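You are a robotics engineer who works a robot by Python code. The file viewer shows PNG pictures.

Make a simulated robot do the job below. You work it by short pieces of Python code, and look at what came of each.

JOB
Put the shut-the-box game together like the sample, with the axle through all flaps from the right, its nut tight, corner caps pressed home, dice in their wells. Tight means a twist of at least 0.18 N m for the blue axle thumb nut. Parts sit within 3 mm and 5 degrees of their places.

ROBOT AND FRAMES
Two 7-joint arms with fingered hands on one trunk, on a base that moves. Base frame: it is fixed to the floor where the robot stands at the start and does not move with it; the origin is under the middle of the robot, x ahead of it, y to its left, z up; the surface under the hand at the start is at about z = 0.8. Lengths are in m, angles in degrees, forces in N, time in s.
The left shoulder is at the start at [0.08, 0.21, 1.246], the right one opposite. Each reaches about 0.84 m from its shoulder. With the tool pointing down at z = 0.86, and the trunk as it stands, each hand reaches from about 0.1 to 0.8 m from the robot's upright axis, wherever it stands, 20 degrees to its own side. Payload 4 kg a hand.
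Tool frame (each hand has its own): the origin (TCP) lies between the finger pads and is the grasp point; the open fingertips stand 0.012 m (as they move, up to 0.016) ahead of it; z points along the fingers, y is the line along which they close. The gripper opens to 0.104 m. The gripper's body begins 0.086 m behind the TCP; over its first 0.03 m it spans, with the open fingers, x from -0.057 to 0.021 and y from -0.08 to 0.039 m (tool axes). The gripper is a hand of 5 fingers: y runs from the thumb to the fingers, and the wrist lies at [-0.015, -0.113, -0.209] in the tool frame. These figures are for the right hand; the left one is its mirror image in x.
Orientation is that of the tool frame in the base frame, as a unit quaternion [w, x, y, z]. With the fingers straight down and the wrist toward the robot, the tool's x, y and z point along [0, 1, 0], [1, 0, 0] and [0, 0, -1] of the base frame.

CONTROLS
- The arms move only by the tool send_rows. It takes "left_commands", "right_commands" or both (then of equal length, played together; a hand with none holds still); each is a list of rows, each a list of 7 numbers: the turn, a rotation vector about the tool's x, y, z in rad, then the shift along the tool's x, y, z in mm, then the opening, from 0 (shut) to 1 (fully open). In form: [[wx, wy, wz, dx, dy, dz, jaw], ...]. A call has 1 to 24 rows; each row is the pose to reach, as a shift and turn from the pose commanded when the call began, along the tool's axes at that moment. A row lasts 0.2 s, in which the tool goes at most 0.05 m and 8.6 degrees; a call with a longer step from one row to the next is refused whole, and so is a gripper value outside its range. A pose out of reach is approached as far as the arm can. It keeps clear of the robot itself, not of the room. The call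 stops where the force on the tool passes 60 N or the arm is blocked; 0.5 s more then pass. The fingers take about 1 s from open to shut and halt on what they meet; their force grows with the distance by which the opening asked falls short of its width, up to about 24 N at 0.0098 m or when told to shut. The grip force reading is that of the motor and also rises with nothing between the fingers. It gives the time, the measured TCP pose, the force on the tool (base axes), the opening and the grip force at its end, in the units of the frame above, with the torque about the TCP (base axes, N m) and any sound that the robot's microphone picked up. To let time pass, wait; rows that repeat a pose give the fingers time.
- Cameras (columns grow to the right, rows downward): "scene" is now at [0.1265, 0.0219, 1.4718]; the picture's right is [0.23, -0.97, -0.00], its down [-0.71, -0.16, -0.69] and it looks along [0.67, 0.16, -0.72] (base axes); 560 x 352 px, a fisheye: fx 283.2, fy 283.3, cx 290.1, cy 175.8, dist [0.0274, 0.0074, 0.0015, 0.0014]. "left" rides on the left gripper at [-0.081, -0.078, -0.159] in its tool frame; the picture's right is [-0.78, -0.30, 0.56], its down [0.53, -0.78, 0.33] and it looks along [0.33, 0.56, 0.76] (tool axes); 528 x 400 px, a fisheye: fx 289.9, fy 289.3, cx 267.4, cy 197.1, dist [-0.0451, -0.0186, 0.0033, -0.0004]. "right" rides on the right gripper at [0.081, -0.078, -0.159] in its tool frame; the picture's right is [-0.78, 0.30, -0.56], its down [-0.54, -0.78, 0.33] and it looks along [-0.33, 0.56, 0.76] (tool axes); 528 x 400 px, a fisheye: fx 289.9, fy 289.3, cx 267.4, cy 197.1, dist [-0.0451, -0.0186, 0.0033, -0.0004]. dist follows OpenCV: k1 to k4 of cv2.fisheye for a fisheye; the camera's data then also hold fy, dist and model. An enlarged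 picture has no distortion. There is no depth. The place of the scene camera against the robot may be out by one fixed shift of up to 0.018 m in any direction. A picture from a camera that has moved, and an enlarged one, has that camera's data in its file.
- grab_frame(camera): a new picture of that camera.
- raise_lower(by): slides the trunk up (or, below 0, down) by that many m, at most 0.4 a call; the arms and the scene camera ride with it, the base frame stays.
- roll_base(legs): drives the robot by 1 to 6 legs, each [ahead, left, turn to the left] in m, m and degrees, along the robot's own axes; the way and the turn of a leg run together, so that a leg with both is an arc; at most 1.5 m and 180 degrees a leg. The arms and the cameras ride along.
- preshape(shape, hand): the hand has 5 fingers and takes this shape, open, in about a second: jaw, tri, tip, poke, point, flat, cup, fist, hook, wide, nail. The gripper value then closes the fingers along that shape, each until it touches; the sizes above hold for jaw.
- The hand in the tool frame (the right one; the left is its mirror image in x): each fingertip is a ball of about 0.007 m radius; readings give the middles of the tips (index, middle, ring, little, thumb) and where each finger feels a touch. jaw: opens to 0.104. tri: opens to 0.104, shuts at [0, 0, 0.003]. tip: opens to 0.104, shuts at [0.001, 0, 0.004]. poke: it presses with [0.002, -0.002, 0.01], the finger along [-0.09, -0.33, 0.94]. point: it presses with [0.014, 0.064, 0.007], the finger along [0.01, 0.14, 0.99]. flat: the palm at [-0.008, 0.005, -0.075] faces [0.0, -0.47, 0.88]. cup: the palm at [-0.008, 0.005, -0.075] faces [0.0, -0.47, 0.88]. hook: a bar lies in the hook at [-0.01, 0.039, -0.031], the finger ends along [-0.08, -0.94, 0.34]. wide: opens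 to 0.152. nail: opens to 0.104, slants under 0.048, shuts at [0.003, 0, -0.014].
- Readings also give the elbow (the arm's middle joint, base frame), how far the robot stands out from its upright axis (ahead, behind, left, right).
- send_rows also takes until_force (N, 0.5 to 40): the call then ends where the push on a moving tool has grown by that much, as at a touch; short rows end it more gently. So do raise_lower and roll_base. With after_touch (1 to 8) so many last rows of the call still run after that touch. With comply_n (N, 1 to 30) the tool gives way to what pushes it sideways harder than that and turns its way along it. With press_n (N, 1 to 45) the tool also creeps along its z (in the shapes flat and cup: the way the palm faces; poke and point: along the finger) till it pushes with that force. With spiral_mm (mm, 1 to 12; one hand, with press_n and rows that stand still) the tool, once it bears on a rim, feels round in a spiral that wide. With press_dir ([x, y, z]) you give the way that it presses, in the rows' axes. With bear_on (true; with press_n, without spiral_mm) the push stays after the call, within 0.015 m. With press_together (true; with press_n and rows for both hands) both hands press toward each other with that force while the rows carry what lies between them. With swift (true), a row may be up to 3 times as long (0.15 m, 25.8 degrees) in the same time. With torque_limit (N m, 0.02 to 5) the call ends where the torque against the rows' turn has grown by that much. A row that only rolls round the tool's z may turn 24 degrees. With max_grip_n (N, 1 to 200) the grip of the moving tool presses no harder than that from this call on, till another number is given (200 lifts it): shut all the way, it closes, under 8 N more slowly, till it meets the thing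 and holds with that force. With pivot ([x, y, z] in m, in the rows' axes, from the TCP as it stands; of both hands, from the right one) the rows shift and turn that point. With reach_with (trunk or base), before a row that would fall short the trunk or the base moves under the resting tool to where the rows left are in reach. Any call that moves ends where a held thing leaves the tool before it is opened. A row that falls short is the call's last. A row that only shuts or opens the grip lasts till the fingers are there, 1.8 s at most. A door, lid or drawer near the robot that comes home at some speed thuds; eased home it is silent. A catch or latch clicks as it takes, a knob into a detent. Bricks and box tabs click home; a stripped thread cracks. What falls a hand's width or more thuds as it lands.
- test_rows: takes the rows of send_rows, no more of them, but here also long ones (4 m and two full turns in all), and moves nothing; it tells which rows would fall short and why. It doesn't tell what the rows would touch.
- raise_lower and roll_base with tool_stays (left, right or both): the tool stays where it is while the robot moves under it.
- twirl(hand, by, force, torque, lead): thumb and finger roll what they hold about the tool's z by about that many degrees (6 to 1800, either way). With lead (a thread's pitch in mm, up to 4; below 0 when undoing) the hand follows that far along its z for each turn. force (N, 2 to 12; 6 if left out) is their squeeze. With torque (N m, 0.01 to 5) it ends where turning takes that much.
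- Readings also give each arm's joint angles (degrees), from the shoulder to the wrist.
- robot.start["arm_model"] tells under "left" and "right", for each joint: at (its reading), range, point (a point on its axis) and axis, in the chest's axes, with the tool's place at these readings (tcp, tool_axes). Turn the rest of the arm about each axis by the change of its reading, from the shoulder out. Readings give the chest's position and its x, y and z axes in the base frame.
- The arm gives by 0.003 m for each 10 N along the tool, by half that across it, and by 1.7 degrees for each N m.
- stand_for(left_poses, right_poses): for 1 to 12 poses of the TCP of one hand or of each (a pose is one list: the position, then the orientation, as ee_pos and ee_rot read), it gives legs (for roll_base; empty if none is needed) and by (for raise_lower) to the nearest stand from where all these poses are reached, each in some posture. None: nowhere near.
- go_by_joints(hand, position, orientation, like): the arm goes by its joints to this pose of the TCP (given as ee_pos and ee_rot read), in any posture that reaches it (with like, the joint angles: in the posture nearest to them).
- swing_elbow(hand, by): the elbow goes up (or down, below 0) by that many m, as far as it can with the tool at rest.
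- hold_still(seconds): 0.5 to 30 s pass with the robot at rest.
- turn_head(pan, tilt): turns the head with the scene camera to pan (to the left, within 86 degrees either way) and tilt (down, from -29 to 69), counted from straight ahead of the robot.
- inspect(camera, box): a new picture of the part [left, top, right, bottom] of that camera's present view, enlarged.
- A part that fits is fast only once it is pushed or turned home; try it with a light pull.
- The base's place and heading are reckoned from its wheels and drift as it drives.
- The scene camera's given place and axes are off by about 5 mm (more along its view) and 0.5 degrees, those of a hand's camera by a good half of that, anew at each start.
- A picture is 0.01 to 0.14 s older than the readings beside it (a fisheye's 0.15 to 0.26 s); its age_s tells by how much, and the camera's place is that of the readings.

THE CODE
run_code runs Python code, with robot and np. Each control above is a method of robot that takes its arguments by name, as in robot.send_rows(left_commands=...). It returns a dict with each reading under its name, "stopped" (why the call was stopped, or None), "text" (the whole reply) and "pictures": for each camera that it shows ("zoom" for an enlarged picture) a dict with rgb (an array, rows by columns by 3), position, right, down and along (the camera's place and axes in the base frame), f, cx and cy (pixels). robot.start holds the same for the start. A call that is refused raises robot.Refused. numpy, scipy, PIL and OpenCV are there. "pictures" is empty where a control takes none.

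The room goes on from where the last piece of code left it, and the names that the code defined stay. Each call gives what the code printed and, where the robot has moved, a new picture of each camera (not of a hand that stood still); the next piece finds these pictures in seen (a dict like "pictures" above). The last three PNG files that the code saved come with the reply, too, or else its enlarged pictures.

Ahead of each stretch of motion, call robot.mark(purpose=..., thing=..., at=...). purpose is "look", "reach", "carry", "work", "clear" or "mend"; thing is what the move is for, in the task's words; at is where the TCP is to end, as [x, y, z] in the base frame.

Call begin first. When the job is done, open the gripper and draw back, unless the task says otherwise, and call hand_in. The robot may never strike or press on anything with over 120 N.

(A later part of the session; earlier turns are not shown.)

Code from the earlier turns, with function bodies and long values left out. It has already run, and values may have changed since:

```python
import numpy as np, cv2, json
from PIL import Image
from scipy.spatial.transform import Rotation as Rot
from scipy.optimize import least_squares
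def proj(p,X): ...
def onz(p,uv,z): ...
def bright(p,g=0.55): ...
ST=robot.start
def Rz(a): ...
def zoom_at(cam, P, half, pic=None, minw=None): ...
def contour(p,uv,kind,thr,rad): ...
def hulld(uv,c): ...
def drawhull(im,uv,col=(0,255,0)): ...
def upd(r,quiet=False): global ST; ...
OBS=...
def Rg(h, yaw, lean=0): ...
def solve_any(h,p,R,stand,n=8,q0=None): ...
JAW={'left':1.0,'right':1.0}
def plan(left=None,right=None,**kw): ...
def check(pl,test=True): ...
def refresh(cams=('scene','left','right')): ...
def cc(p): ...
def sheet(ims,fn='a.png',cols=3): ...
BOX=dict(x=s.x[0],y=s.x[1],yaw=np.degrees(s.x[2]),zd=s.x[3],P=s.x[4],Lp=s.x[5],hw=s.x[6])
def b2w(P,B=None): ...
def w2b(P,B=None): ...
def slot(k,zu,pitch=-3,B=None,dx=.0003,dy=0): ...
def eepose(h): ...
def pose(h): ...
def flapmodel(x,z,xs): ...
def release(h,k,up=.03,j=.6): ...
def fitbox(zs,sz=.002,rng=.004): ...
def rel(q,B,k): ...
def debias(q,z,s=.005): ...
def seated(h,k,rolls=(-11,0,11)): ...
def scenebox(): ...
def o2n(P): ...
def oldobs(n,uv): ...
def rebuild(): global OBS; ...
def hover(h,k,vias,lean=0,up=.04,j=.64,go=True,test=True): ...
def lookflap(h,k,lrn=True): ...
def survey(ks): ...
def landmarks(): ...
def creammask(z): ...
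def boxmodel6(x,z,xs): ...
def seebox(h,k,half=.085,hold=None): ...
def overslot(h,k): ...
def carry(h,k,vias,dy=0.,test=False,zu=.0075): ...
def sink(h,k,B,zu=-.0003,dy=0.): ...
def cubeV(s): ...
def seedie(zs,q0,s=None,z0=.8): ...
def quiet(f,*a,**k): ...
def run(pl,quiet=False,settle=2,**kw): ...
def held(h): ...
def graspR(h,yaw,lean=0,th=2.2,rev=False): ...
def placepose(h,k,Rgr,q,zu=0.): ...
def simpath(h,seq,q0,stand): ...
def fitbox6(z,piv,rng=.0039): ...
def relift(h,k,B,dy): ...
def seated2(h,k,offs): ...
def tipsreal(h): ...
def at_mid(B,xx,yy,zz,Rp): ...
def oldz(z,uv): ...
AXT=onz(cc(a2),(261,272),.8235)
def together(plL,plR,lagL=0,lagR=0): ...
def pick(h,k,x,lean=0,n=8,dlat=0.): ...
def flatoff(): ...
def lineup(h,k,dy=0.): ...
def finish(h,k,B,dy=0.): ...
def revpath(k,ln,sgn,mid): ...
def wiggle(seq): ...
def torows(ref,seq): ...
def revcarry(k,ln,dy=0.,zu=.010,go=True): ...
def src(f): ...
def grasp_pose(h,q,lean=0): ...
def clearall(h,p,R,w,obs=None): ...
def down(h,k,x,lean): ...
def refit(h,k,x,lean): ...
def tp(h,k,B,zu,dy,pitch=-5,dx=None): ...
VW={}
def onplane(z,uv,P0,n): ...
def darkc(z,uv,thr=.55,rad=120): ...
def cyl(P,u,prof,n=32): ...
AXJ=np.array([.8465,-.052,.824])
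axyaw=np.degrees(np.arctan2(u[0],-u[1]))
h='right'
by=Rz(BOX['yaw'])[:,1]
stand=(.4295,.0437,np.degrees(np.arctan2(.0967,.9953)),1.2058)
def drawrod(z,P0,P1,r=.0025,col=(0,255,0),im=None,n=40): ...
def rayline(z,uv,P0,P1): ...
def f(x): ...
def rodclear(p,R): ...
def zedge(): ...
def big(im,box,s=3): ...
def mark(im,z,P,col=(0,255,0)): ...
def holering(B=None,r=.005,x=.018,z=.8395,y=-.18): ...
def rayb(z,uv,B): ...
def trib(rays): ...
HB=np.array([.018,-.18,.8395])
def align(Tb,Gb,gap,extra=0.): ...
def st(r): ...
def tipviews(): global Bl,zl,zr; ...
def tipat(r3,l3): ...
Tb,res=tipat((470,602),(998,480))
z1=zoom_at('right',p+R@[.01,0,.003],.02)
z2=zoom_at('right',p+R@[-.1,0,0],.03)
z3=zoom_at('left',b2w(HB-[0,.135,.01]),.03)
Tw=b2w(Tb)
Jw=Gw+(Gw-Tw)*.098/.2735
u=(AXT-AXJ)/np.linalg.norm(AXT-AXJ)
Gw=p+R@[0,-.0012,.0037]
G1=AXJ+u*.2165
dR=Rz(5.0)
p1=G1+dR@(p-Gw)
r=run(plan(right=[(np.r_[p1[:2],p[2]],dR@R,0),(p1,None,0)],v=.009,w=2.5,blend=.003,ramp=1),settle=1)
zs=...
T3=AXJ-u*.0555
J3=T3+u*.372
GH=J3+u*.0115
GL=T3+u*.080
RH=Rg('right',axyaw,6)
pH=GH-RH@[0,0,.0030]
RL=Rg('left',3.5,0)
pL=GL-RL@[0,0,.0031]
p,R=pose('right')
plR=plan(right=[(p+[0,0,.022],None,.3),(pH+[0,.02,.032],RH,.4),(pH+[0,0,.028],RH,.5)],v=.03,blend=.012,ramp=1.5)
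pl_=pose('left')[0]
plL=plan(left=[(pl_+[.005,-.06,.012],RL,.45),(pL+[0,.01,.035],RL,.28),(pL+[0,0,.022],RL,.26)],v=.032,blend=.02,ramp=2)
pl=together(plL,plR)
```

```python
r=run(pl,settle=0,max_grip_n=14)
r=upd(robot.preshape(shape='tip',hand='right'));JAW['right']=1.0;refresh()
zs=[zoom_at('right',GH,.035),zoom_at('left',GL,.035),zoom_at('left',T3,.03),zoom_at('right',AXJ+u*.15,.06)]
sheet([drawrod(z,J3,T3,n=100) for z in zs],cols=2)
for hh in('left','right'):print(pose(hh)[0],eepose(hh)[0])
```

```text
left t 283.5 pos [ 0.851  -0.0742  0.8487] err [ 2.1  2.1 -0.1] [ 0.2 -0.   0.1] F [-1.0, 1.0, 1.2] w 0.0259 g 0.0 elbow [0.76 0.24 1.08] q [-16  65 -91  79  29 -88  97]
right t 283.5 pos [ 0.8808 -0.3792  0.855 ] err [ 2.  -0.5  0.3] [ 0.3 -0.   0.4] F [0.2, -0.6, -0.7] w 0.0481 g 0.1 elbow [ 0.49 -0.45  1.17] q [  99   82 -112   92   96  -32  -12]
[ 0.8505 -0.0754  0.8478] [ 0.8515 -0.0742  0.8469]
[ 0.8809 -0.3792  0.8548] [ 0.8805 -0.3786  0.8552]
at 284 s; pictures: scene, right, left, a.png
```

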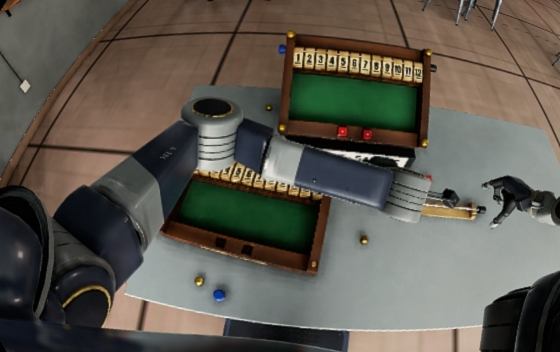

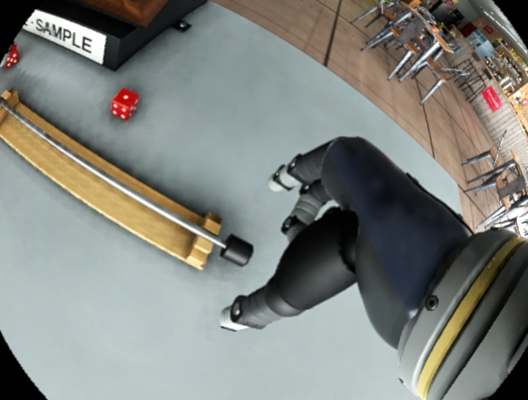

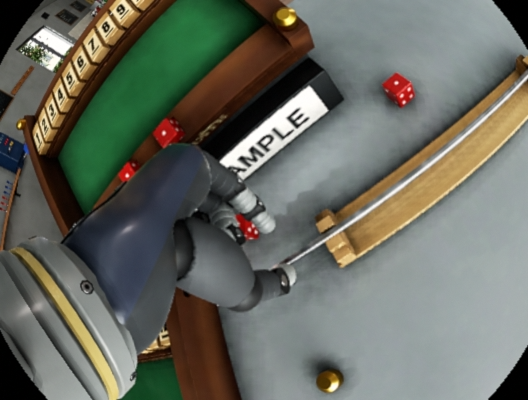

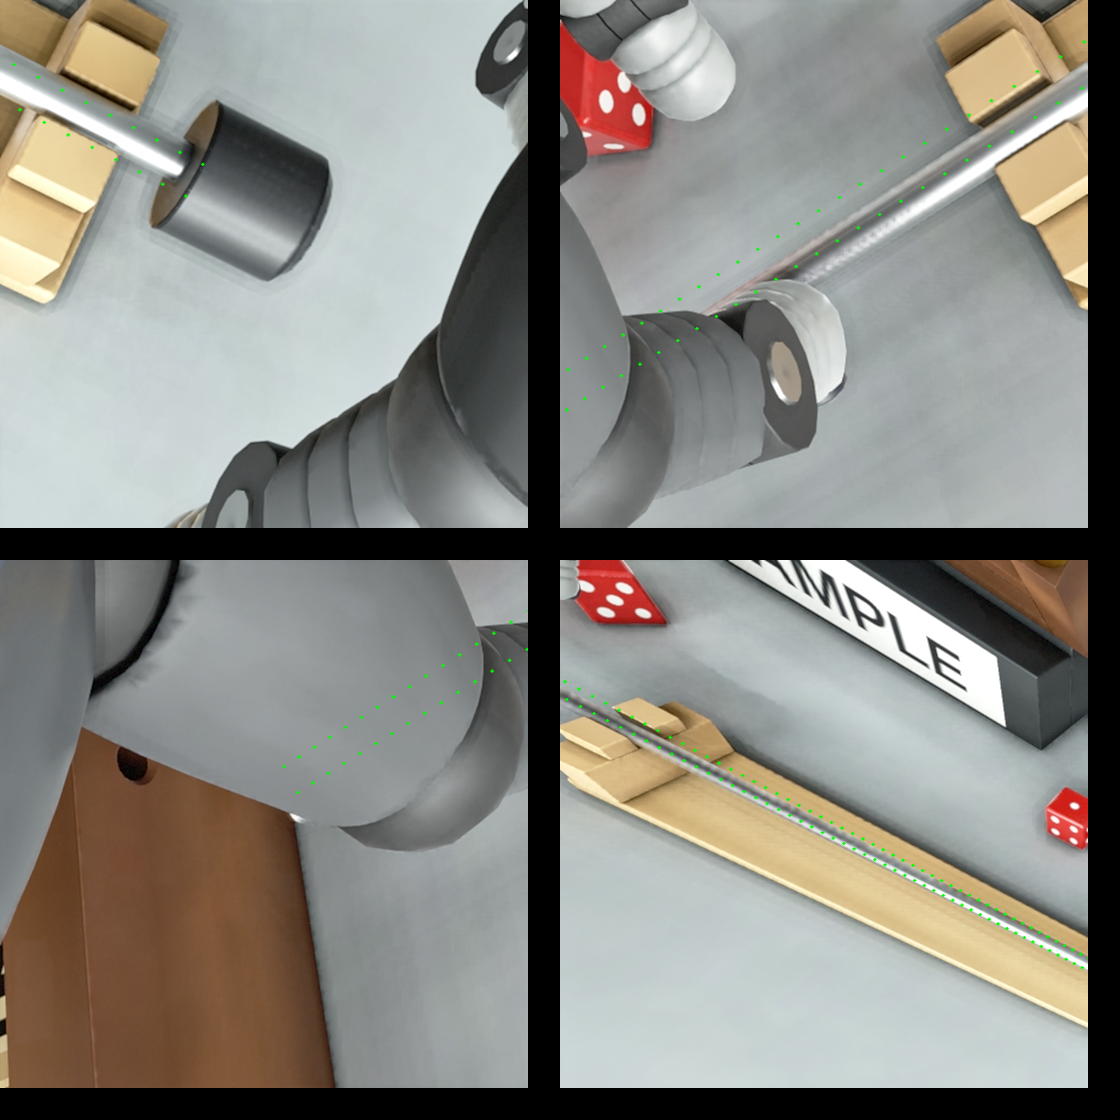

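```python
a=onz(cc(zs[0]),(183,160),.8237);a2=onz(cc(zs[0]),(0,74),.8237);b=onz(cc(zs[1]),(520,100),.8237);b2=onz(cc(zs[1]),(245,262),.8237);print(a,a2,b,b2,J3)
c=darkc(zs[0],proj(cc(zs[0]),GH),.7,200)
u3=(a-b)/np.linalg.norm(a-b);print(np.degrees(np.arctan2(u3[0],-u3[1])))
GH=a+u3*.0115;GL=b+u3*((T3+u*.080-b)@u3)
pH=GH-RH@[0,-.0006,.0030];pL=GL-RL@[0,-.0006,.0031];print(pH,pL)
pl=plan(left=[(pL+[0,0,.008],RL,.22),(pL,RL,.2)],right=[(pH+[0,0,.02],RH,.5),(pH,RH,.36)],v=.012,blend=.003,ramp=1.5);r=run(pl)
zs=[zoom_at('right',GH,.035),zoom_at('left',GL,.035)]
sheet([drawrod(z,a,a-u3*.372,n=100) for z in zs],cols=2)
for hh,g_ in(('left',GL),('right',GH)):
    p,R=pose(hh);print(hh,'in tool',np.round(R.T@(g_-p)*1000,1),np.round(R.T@(g_-eepose(hh)[0])*1000,1),np.array(ST[hh+'_fingertips'])[[0,4]].tolist())
```

```text
[ 0.8792 -0.3642  0.8237] [ 0.8751 -0.3361  0.8237] [ 0.8491 -0.1198  0.8237] [ 0.8457 -0.0739  0.8237] [ 0.8777 -0.367   0.8237]
7.026633449500732
[ 0.8813 -0.3759  0.8267] [ 0.8444 -0.077   0.8268]
left t 287.0 pos [ 0.8448 -0.078   0.8275] err [ 0.3 -1.   0.7] [0.1 0.1 0.2] F [0.7, 0.4, -0.4] w 0.022 g 0.0 elbow [0.75 0.23 1.07] q [-16  63 -92  78  27 -87  98]
right t 287.0 pos [ 0.8806 -0.3752  0.827 ] err [-0.7  0.6  0.3] [-0.2 -0.1 -0.2] F [-0.2, 0.7, 0.7] w 0.0367 g 0.1 elbow [ 0.5  -0.45  1.15] q [  98   79 -115   90   91  -29  -10]
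left in tool [ 1.  -0.8  3.8] [ 0.2 -0.7  4.5] [[-0.0004, 0.0179, 0.0041], [0.0003, -0.0177, 0.003]]
right in tool [-0.7  0.   3.2] [-0.8  0.5  2.3] [[-0.0002, 0.0257, 0.0035], [-0.0002, -0.0257, 0.0032]]
at 287 s; pictures: scene, right, left, a.png
```

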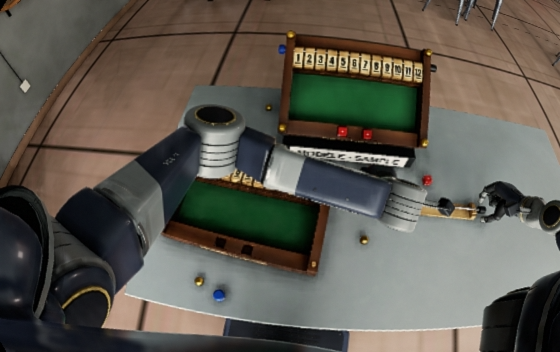

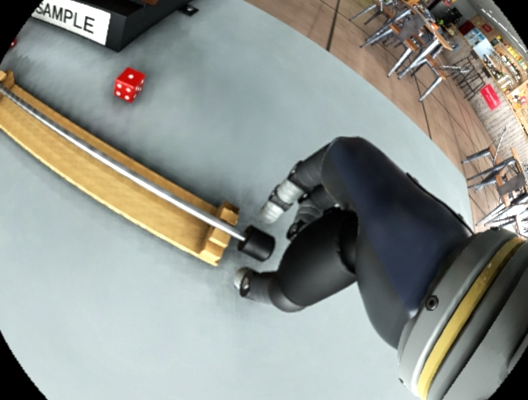

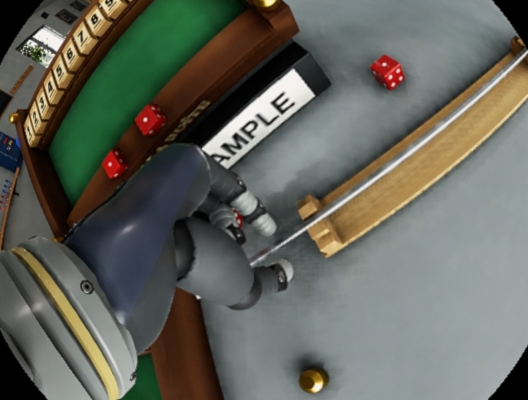

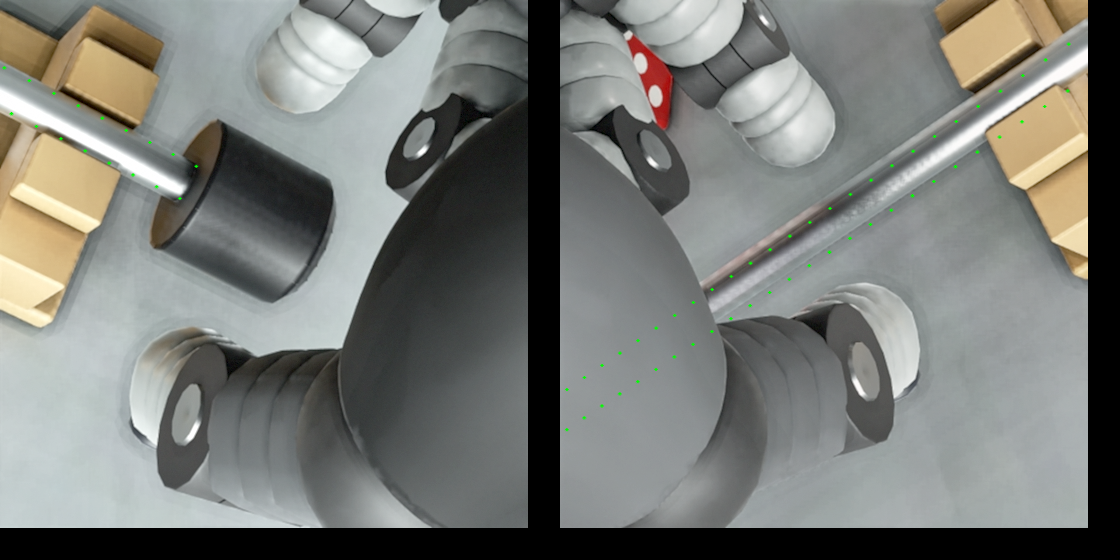

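```python
r=upd(robot.send_rows(left_commands=[[0,0,0,0,.8,1.6,.15],[0,0,0,0,.8,1.6,.11],[0,0,0,0,.8,1.6,0]],right_commands=[[0,0,0,0,.5,.6,.3],[0,0,0,0,.5,.6,.25],[0,0,0,0,.5,.6,0]],max_grip_n=14));JAW['right']=JAW['left']=0.;refresh()
def st2(r):
    for hh in('left','right'):print(hh,r[hh+'_ee_pos'],{k[len(hh)+1:]:v for k,v in r.items() if k.startswith(hh) and ('touch' in k or 'mean' in k or 'width' in k or 'force' in k)},np.array(r[hh+'_fingertips'])[[0,4]].tolist())
st2(r)
zs=[zoom_at('right',GH,.035),zoom_at('left',GL,.035),zoom_at('left',a-u3*.372,.03)]
sheet([drawrod(z,a,a-u3*.372,n=100) for z in zs])
```

```text
left [0.8449, -0.0769, 0.8258] {'ft_force': [-0.3, 0.3, 0.2], 'mean force': [-0.15, 0.09, 0.27], 'gripper_width': 0.0089, 'grasp_force': 13.8, 'touch': [[-0.0033, 0.0039, 0.0036], None, None, None, [-0.0009, -0.0021, 0.0021]]} [[-0.0016, 0.0082, 0.0026], [-0.0012, -0.007, 0.0014]]
right [0.8805, -0.3741, 0.824] {'ft_force': [0.2, -0.6, 0.3], 'mean force': [-0.03, -0.32, -0.18], 'gripper_width': 0.0191, 'grasp_force': 14.2, 'touch': [[0.0017, 0.0108, 0.0028], None, None, None, [0.001, -0.0088, 0.003]]} [[0.0012, 0.0144, 0.003], [-0.0001, -0.0137, 0.0017]]
at 289 s; pictures: scene, right, left, a.png
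```

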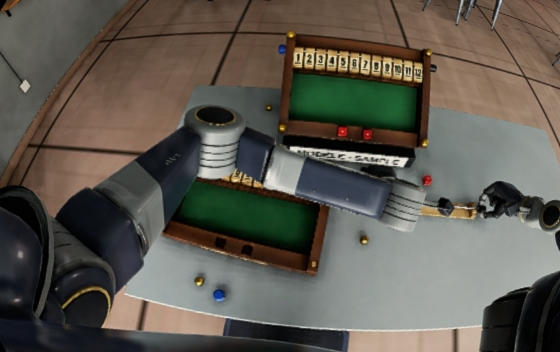

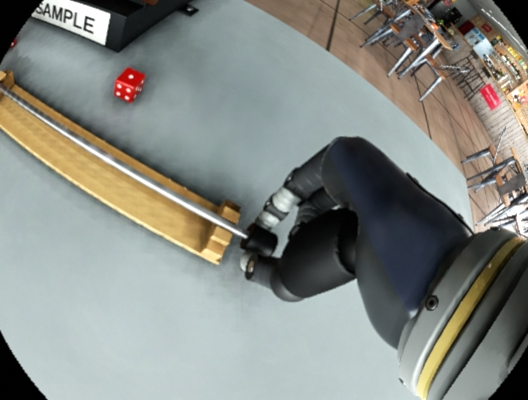

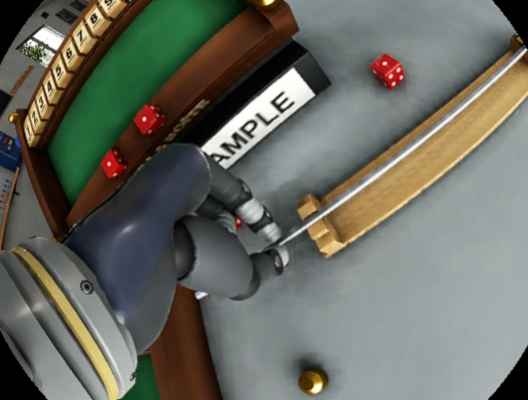

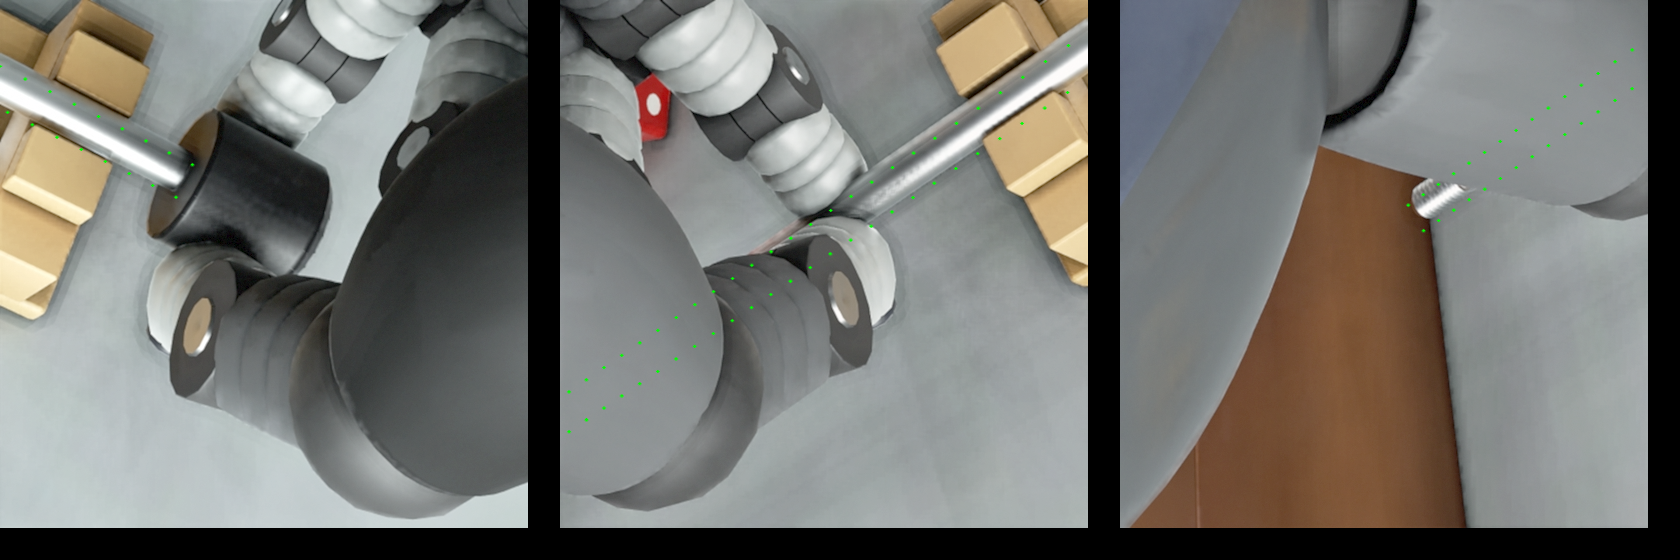

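```python
tL=np.array([0,.0008,.0026]);tR=np.array([0,.001,.0028])
def rodnow():
    pl_,Rl=pose('left');pr,Rr=pose('right');A=pl_+Rl@tL;Bq=pr+Rr@tR;d=(A-Bq)/np.linalg.norm(A-Bq);return A,Bq,d
A,Bq,d=rodnow();tipw=onz(cc(zs[2]),(303,203),.8237);LL=(tipw-A)@d;print(A,Bq,tipw,LL,np.linalg.norm(A-Bq)+LL,np.cross(tipw-A,d))
LAB=np.linalg.norm(A-Bq)
def rodposes(tip,dvec):
    A,Bq,d=rodnow();dy=np.degrees(np.arctan2(-dvec[0],dvec[1])-np.arctan2(-d[0],d[1]));out=[]
    for hh,t_,L_ in(('left',tL,LL),('right',tR,LL+LAB)):
        R=Rz(dy)@pose(hh)[1];out.append((tip-dvec*L_-R@t_,R,0))
    return out
tip0=A+d*LL;tip1=b2w(HB-[0,.005,0])
robot.mark(purpose='carry',thing='axle',at=list(rodposes(tip1,by)[1][0]))
seq=[]
for s_,zf in((0,.12),(0,.45),(.06,.85),(.3,1.08),(.62,1.1),(.9,1.03),(1,1)):
    dv=d*(1-s_)+by*s_;dv[2]=0;dv/=np.linalg.norm(dv);tp_=tip0+(tip1-tip0)*s_;tp_[2]=tip0[2]+(tip1[2]-tip0[2])*zf;seq.append(rodposes(tp_,dv))
pl={'left':[s_[0] for s_ in seq],'right':[s_[1] for s_ in seq]};check(pl)
r=run(pl);st2(r)
def holeview():
    global zh
    refresh();zh=zoom_at('left',b2w(HB),.02);A,Bq,d=rodnow();print('left pinch',np.round((w2b(A)-HB)*1000,1),'head',np.round((w2b(Bq)-HB)*1000,1),'tip',np.round((w2b(A+d*LL)-HB)*1000,1))
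    im=drawrod(zh,Bq,A+d*LL,n=150);mark(im,zh,holering(),(255,255,0));Image.fromarray(big(im,(100,100,428,428),3)).save('a.png')
holeview()
```

```text
[ 0.8451 -0.0772  0.8241] [ 0.8809 -0.3737  0.823 ] [0.8354 0.0029 0.8237] 0.08065608589733858 0.37932380487200074 [ 0.0007  0.0001 -0.    ]
left rows 7 clearance ((38, 'thumb', 'table'), 0)
   every row is in reach
left fingertips at the last pose, as now bent (base frame): [[0.86, -0.062, 0.838], [0.85, -0.051, 0.899], [0.847, -0.035, 0.906], [0.847, -0.023, 0.911], [0.845, -0.061, 0.84]]
right rows 7 clearance ((38, 'thumb', 'table'), 0)
   every row is in reach
right fingertips at the last pose, as now bent (base frame): [[0.871, -0.359, 0.839], [0.852, -0.373, 0.894], [0.849, -0.391, 0.901], [0.849, -0.402, 0.905], [0.842, -0.359, 0.84]]
left t 291.2 pos [ 0.8508 -0.0599  0.8433] err [-0.6  0.7  1.2] [-0.2 -0.1  0.1] F [0.2, 0.8, 0.2] w 0.0088 g 14.4 elbow [0.76 0.26 1.07] q [-10  65 -94  84  28 -84  92]
right t 291.2 pos [ 0.8566 -0.3593  0.8428] err [1.5 0.3 0.5] [0.1 0.2 0.1] F [0.0, -1.3, -0.4] w 0.019 g 14.0 elbow [ 0.48 -0.45  1.19] q [ 101   86 -119  101   77  -25   13]
left [0.8515, -0.0602, 0.8417] {'ft_force': [0.2, 0.8, 0.2], 'mean force': [-0.1, 0.83, -0.06], 'gripper_width': 0.0088, 'grasp_force': 14.4, 'touch': [[-0.0009, 0.0041, 0.0029], None, None, None, [-0.0001, -0.0024, 0.0016]]} [[-0.001, 0.0085, 0.0025], [0.0001, -0.007, 0.0015]]
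right [0.8568, -0.3582, 0.8436] {'ft_force': [0.0, -1.3, -0.4], 'mean force': [-0.01, -0.66, -0.53], 'gripper_width': 0.019, 'grasp_force': 14.0, 'touch': [[0.0013, 0.0106, 0.0024], None, None, None, [0.0003, -0.0091, 0.0035]]} [[0.0012, 0.0144, 0.003], [-0.0001, -0.0137, 0.0017]]
left pinch [ -0.6 -85.    1.2] head [   1.5 -384.1    0.5] tip [-1.2 -4.3  1.4]
at 291 s; pictures: scene, right, left, a.png
```

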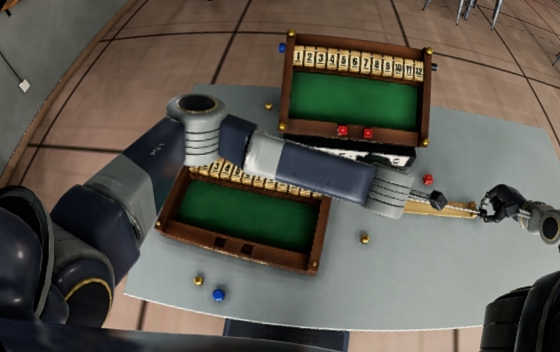

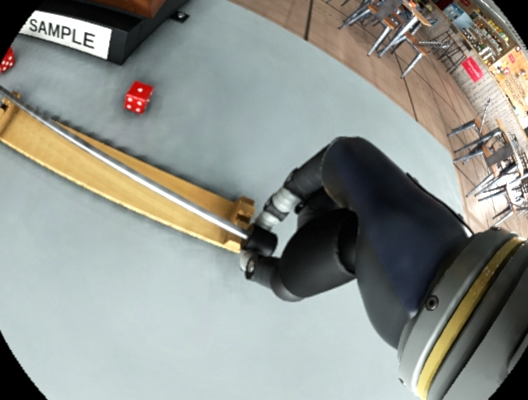

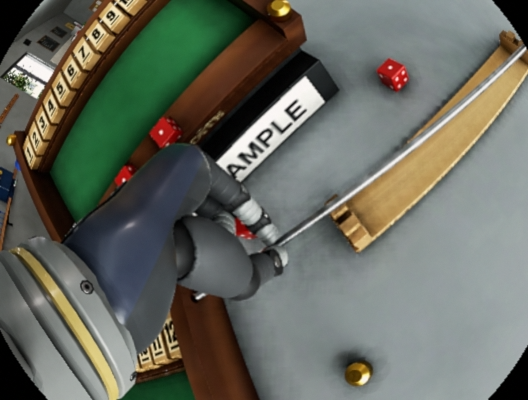

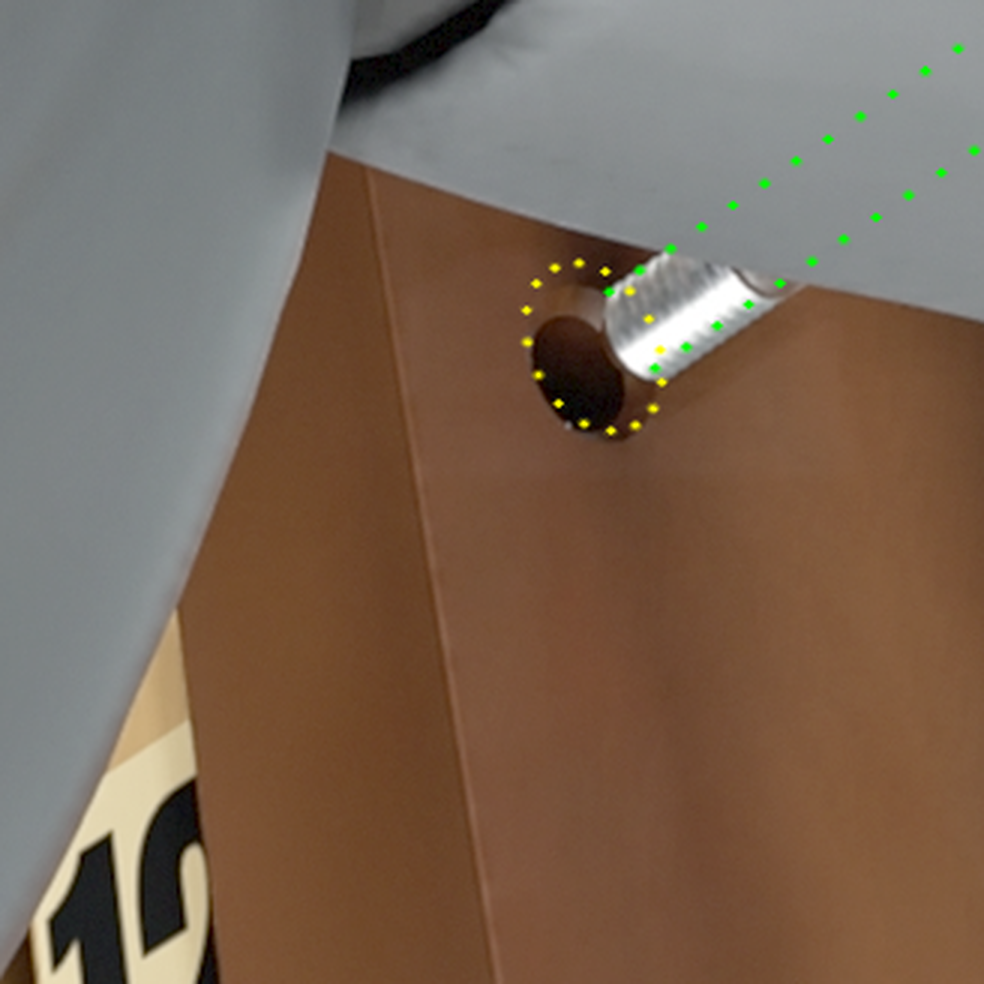

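```python
robot.mark(purpose='work',thing='axle through the flaps',at=list(b2w(HB-[0,.0105,-.003])))
bx=Rz(BOX['yaw'])[:,0];bz=np.array([0,0,1.])
pl_,Rl=pose('left');pr,Rr=pose('right');ss=[2,6,11,16,21,26,31,36,40]
pl={'left':[(pl_+by*s_/1000-bz*.0009*min(1,s_/4),Rl,0) for s_ in ss],'right':[(pr+by*s_/1000-(bz*.0005+bx*.0017)*min(1,s_/10),Rr,0) for s_ in ss]}
r=run(pl,until_force=4,settle=1);st2(r);holeview()
z=zoom_at('left',slot(12,.831)[0],.05);Image.fromarray(bright(z,.6)).save('b.png')
```

```text
left t 293.6 pos [ 0.8509 -0.0211  0.8411] err [ 0.6 -1.2 -1.3] [-0.1 -0.1  0.1] F [-0.8, -0.3, 1.5] w 0.0085 g 13.3 elbow [0.76 0.3  1.07] q [ -2  64 -97  91  27 -84  92]
right t 293.6 pos [ 0.8546 -0.3201  0.8431] err [ 0.3 -0.8  0.8] [ 0.  -0.1  0.1] F [0.0, -0.6, -0.2] w 0.019 g 13.5 elbow [ 0.48 -0.45  1.16] q [ 102   81 -118  107   61  -30   27]
left [0.8515, -0.0181, 0.8408] {'ft_force': [-0.8, -0.3, 1.5], 'gripper_width': 0.0085, 'grasp_force': 13.3, 'touch': [[-0.0026, 0.0032, 0.0036], None, None, None, [0.0002, -0.0035, 0.002]]} [[-0.0012, 0.0062, 0.0029], [-0.0014, -0.0078, 0.0025]]
right [0.8523, -0.3216, 0.8423] {'ft_force': [0.0, -0.6, -0.2], 'gripper_width': 0.019, 'grasp_force': 13.5, 'touch': [[0.0005, 0.011, 0.003], None, None, None, [0.0012, -0.0084, 0.0025]]} [[0.0012, 0.0167, 0.0042], [0.0009, -0.014, 0.0022]]
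left pinch [  0.  -46.2  -1. ] head [   0.  -344.9    0.8] tip [-0.  34.5 -1.5]
at 294 s; pictures: scene, right, left, a.png, b.png
```

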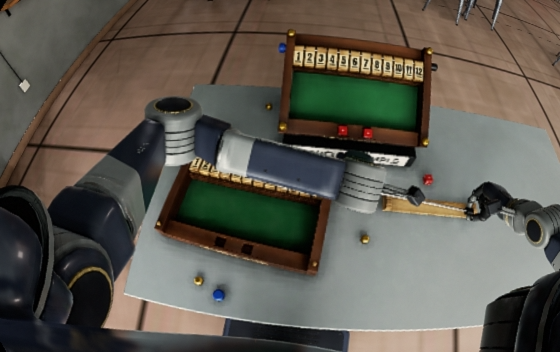

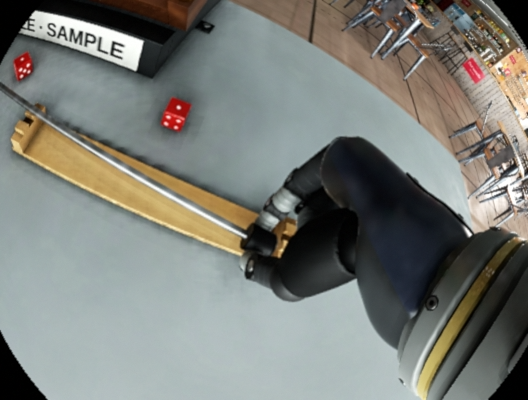

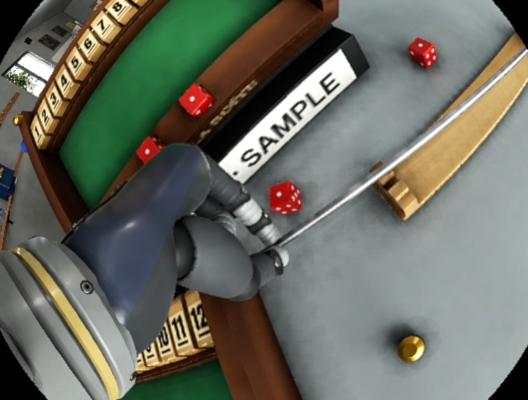

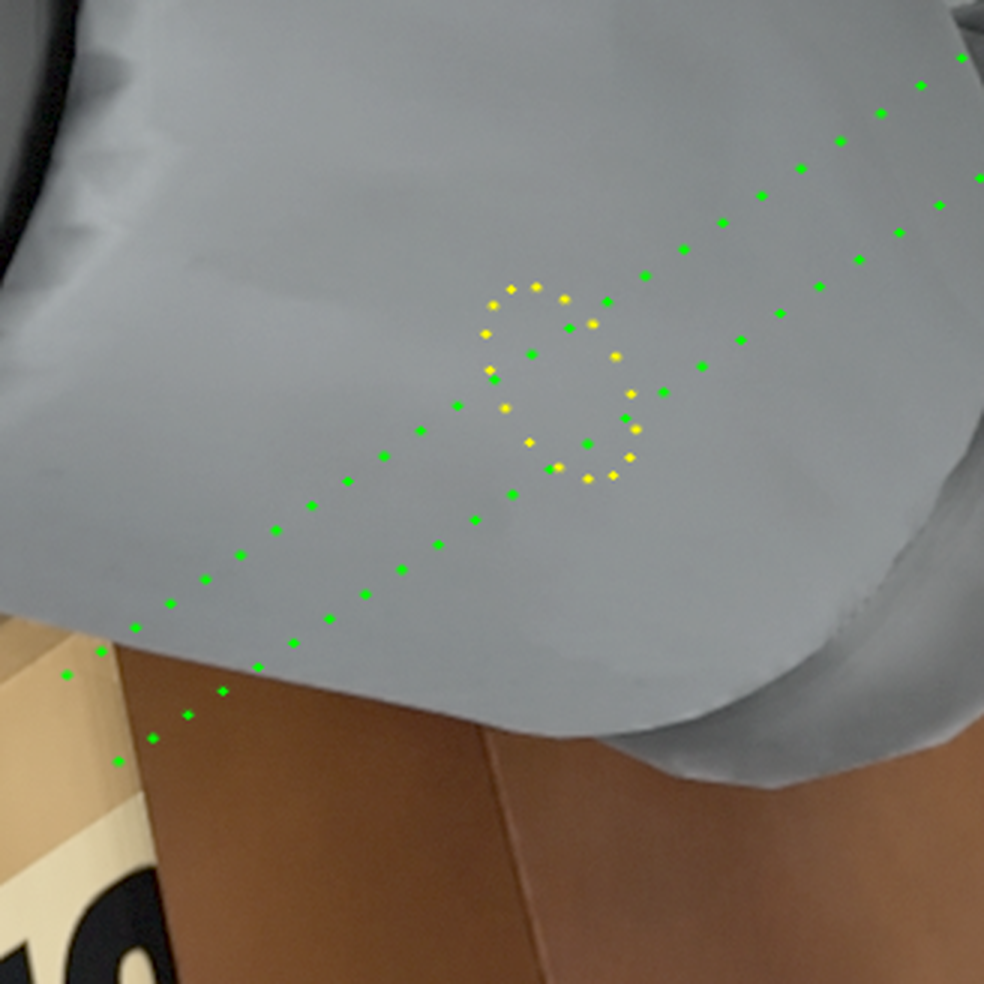

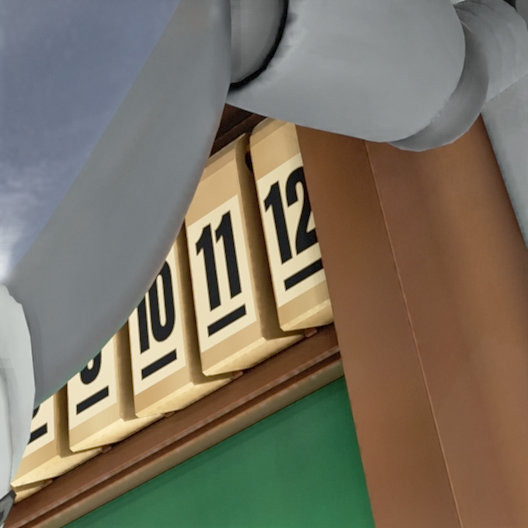

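```python
refresh(['scene'])
zn=zoom_at('scene',[.56,.23,.81],.03);zsn=zoom_at('scene',[1.085,.205,1.0],.03);ze=zoom_at('scene',[.85,.46,.8],.12)
im=bright(ze,.6).copy()
for x_ in np.arange(.74,.97,.02):
    for y_ in(.44,.46,.48,.50):mark(im,ze,[x_,y_,.8],(0,255,0) if y_!=.48 else (255,0,0))
sheet([bright(zn,.6),bright(zsn,.6),im,big(bright(VW['nut'],.6),(90,240,230,380),4)],cols=2)
```

```text
at 294 s; pictures: a.png
```

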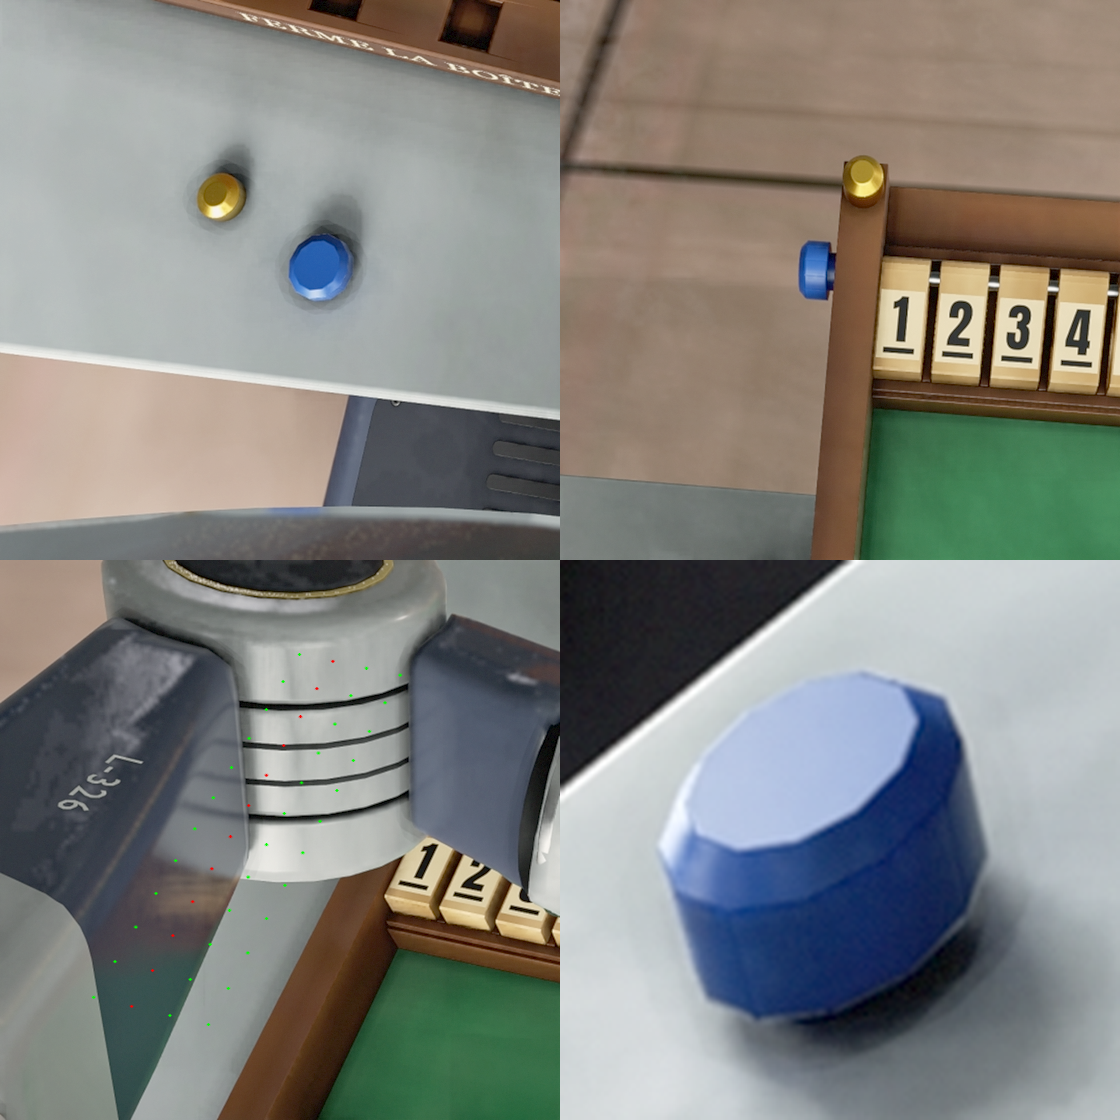

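```python
ez=np.array([0,0,1.])
def nutprof(r=.012,H=.016):return [(0,.0065),(.003,.0065),(.003,r),(H-.0025,r),(H,r-.0025)]
def capprof(r=.009,H=.015,hc=.010,rt=.0045):return [(0,r),(hc,r),(H,rt)]
vs=[zn,VW['nut']];cs=[contour(z,proj(cc(z),[.553,.207,.81]),'blue',.12,90) for z in vs]
def f(x):return np.concatenate([hulld(proj(cc(z),cyl(np.r_[x[:2]+i*x[4:6],.8],ez,nutprof(x[2],x[3]))),c) for i,(z,c) in enumerate(zip(vs,cs))])
s=least_squares(f,[.553,.207,.012,.016,1e-4,1e-4],x_scale=.001,loss='soft_l1');print('nut',s.x,np.abs(s.fun).mean());xn=s.x
ims=[]
for i,z in enumerate(vs):
    im=bright(z,.6).copy();drawhull(im,proj(cc(z),cyl(np.r_[xn[:2]+i*xn[4:6],.8],ez,nutprof(xn[2],xn[3]))));ims.append(im)
vs=[VW['capC_l'],VW['capD_l'],VW['capB_l'],zn,VW['capC_s'],VW['capD_s']];P0=[[.955,.315],[1.065,.25],[.745,-.067],[.569,.258],[.955,.315],[1.065,.25]]
cs=[contour(z,proj(cc(z),np.r_[p_,.808]),'gold',.25,130 if z['cam']=='left' else 45) for z,p_ in zip(vs,P0)]
def f(x):return np.concatenate([hulld(proj(cc(z),cyl(np.r_[x[4+2*i:6+2*i],.8],ez,capprof(*x[:4]))),c) for i,(z,c) in enumerate(zip(vs,cs))])
s=least_squares(f,np.r_[.009,.015,.010,.0045,np.ravel(P0)],x_scale=.001,loss='soft_l1');print('cap',s.x[:4],s.x[4:].reshape(-1,2),np.abs(s.fun).mean());xc=s.x
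for i,z in enumerate(vs[:4]):
    im=bright(z,.6).copy();drawhull(im,proj(cc(z),cyl(np.r_[xc[4+2*i:6+2*i],.8],ez,capprof(*xc[:4]))));ims.append(im)
sheet(ims)
NP=b2w([.018,.18+.0095,.8395]);print(NP)
def Rnut(al,ph):return Rot.from_rotvec(-by*np.radians(ph)).as_matrix()@Rg('left',BOX['yaw'],90-al)
for al in(12,17,25,35,45):
    row=[]
    for ph in range(-90,91,15):
        R=Rnut(al,ph);p=NP-R@[0,0,.003];c=clearall('left',p,R,.024,[o for o in OBS if o[0]=='table']);row.append(min(v[0] for v in c.values()))
    print(al,row)
```

```text
nut [0.5523 0.205  0.0123 0.0192 0.0019 0.0018] 1.2616264333761895
cap [0.0087 0.0155 0.011  0.0041] [[ 0.9594  0.3122]
 [ 1.0755  0.2446]
 [ 0.7486 -0.0681]
 [ 0.5684  0.2579]
 [ 0.9594  0.3145]
 [ 1.0749  0.2461]] 1.1228839455794248
[0.8464 0.3945 0.8395]
12 [-15, -9, -12, -14, -13, -9, -3, -2, 0, 2, -6, -13, -19]
17 [-15, -8, -9, -9, -8, -3, 3, 3, 5, 5, -4, -11, -19]
25 [-15, -7, -4, -2, 2, 7, 14, 13, 13, 10, 0, -9, -20]
35 [-15, -5, 3, 8, 13, 20, 26, 25, 24, 16, 4, -7, -20]
45 [-15, -3, 10, 17, 25, 33, 39, 38, 30, 21, 5, -25, -25]
at 294 s; pictures: a.png
```

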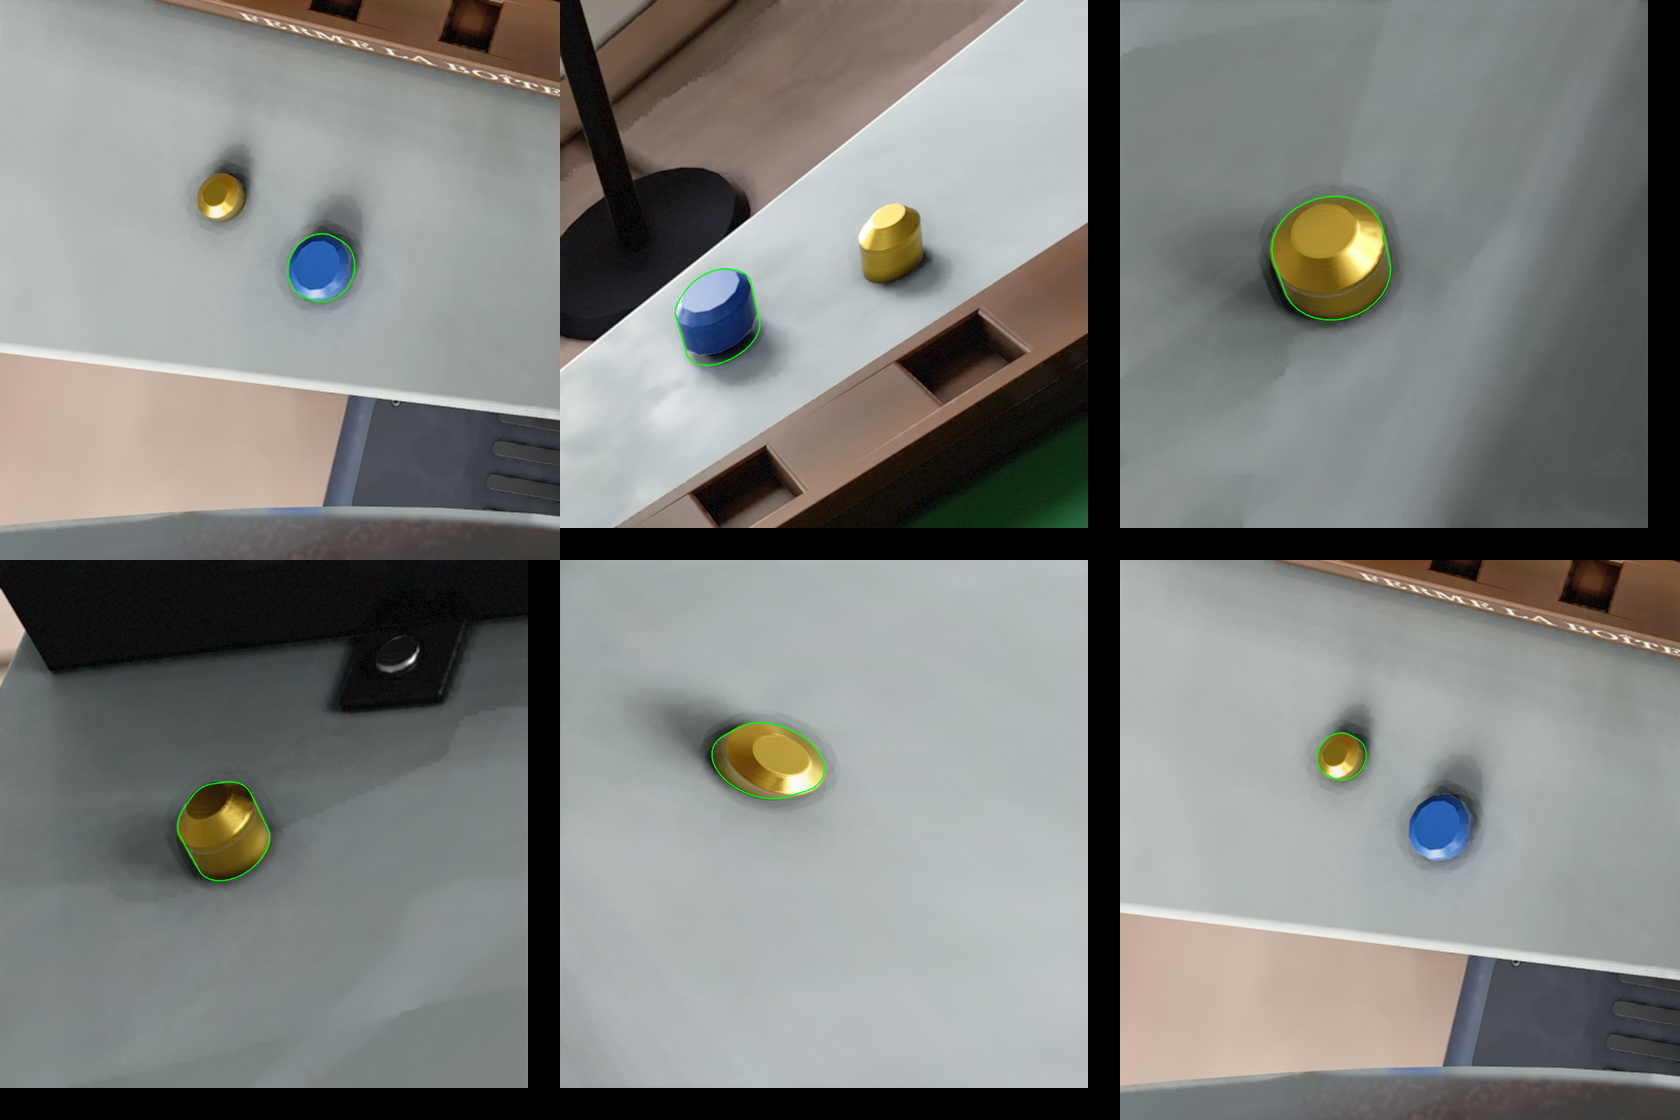

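```python
NUT=np.array([.5528,.2055,.8]);h='left'
for al,ph in((35,-50),(35,-30),(35,0),(35,30),(35,50),(20,0),(20,15),(20,30),(45,-55),(45,50)):
    R=Rnut(al,ph);p=NP+by*.012-R@[0,0,.003];q,d=solve_any('left',p,R,stand);w=p+R@[.015,-.113,-.209]
    print(al,ph,'wrist',np.round(w,2),round(d,3),None if q is None else np.round(q).astype(int))
for yw in(0,-30,-60,-90):
    R=Rg('left',yw,-35);p=NUT+[0,0,.0105]-R@[0,0,.0035];q,d=solve_any('left',p,R,stand);print(yw,np.round(p+R@[.015,-.113,-.209],2),np.round(p+R@[-.081,-.078,-.159],2),round(d,3),None if q is None else np.round(q).astype(int),min(clearall('left',p,R,.04).values()))
    pl=plan(left=[(pose('left')[0]+[0,0,.06],None,.3),([.7,.2,.92],None,None),(p+[0,0,.04],R,.4),(p,R,.4)]);check(pl)
```

```text
35 -50 wrist [0.85 0.59 1.  ] 0.537 [  43   45  -16   46   47 -111   10]
35 -30 wrist [0.8  0.59 0.99] 0.503 [  32   36   17   59   33 -111   -9]
35 0 wrist [0.73 0.59 0.95] 0.483 [  32   27   25   66   51 -105  -31]
35 30 wrist [0.69 0.59 0.88] 0.507 [  36   22   27   57   71 -103  -59]
35 50 wrist [0.69 0.59 0.82] 0.543 [  39   25   27   43   81 -108  -80]
20 0 wrist [0.73 0.61 0.9 ] 0.526 [  35   31   28   50   55 -108  -31]
20 15 wrist [0.72 0.61 0.87] 0.54 [  38   30   28   44   63 -108  -45]
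20 30 wrist [0.72 0.61 0.83] 0.561 [  41   32   26   35   69 -110  -61]
45 -55 wrist [0.89 0.57 1.01] 0.546 [  42   50  -29   42   50 -110   10]
45 50 wrist [0.66 0.56 0.84] 0.507 [  35   17   28   57   84 -100  -80]
0 [0.44 0.1  0.99] [0.47 0.05 0.9 ] 0.273 [-12 -57 -46 118 -89 -77  48] (19, 'table')
left rows 16 clearance ((19, 'index', 'table'), 15)
   left hand would fall short: row 10, 11, 12, 13, 14, 15, 16 (row 10: the arm would meet the robot's body; short by 0.036 m and 4.0 degrees; another posture of the arm reaches the last pose; with reach_with the robot looks for a place from which the rows are in reach)
left fingertips at the last pose, as now bent (base frame): [[0.561, 0.207, 0.809], [0.552, 0.179, 0.866], [0.549, 0.189, 0.88], [0.548, 0.196, 0.891], [0.546, 0.206, 0.81]]
-30 [0.4  0.17 0.99] [0.41 0.11 0.9 ] 0.247 [-38 -63 -35 124 -87 -61  45] (19, 'table')
left rows 17 clearance ((19, 'index', 'table'), 16)
   left hand would fall short: row 9, 10, 11, 12, 13, 14, 15, 16, 17 (row 9: the arm would meet the robot's body; short by 0.005 m and 0.0 degrees; another posture of the arm reaches the last pose; with reach_with the robot looks for a place from which the rows are in reach)
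left fingertips at the last pose, as now bent (base frame): [[0.56, 0.203, 0.809], [0.538, 0.184, 0.866], [0.541, 0.194, 0.88], [0.543, 0.201, 0.891], [0.547, 0.21, 0.81]]
-60 [0.4  0.25 0.99] [0.38 0.19 0.9 ] 0.229 [-82 -64 -24 128 -78 -64  49] (19, 'table')
left rows 19 clearance ((19, 'index', 'table'), 18)
   left hand would fall short: row 9, 10, 11, 12, 13, 14, 15, 16, 17, 18, 19 (row 9: the arm would meet the robot's body; short by 0.02 m and 1.0 degrees; another posture of the arm reaches the last pose; with reach_with the robot looks for a place from which the rows are in reach)
left fingertips at the last pose, as now bent (base frame): [[0.557, 0.201, 0.809], [0.529, 0.195, 0.866], [0.536, 0.203, 0.88], [0.541, 0.207, 0.891], [0.549, 0.214, 0.81]]
-90 [0.44 0.32 0.99] [0.39 0.28 0.9 ] 0.225 [  27  -64   21  128   68  -84 -164] (19, 'table')
left rows 23 clearance ((19, 'index', 'table'), 22)
   left hand would fall short: row 9, 10, 11, 12, 13, 14, 15, 16, 17, 18, 19, 20, 21, 22, 23 (row 9: the arm would meet the robot's body; short by 0.009 m and 0.0 degrees; the last pose is in reach with the trunk moved by 0.05 m; with reach_with the robot looks for a place from which the rows are in reach)
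left fingertips at the last pose, as now bent (base frame): [[0.553, 0.201, 0.809], [0.526, 0.21, 0.866], [0.536, 0.213, 0.88], [0.543, 0.214, 0.891], [0.553, 0.216, 0.81]]
at 294 s; pictures: scene
```

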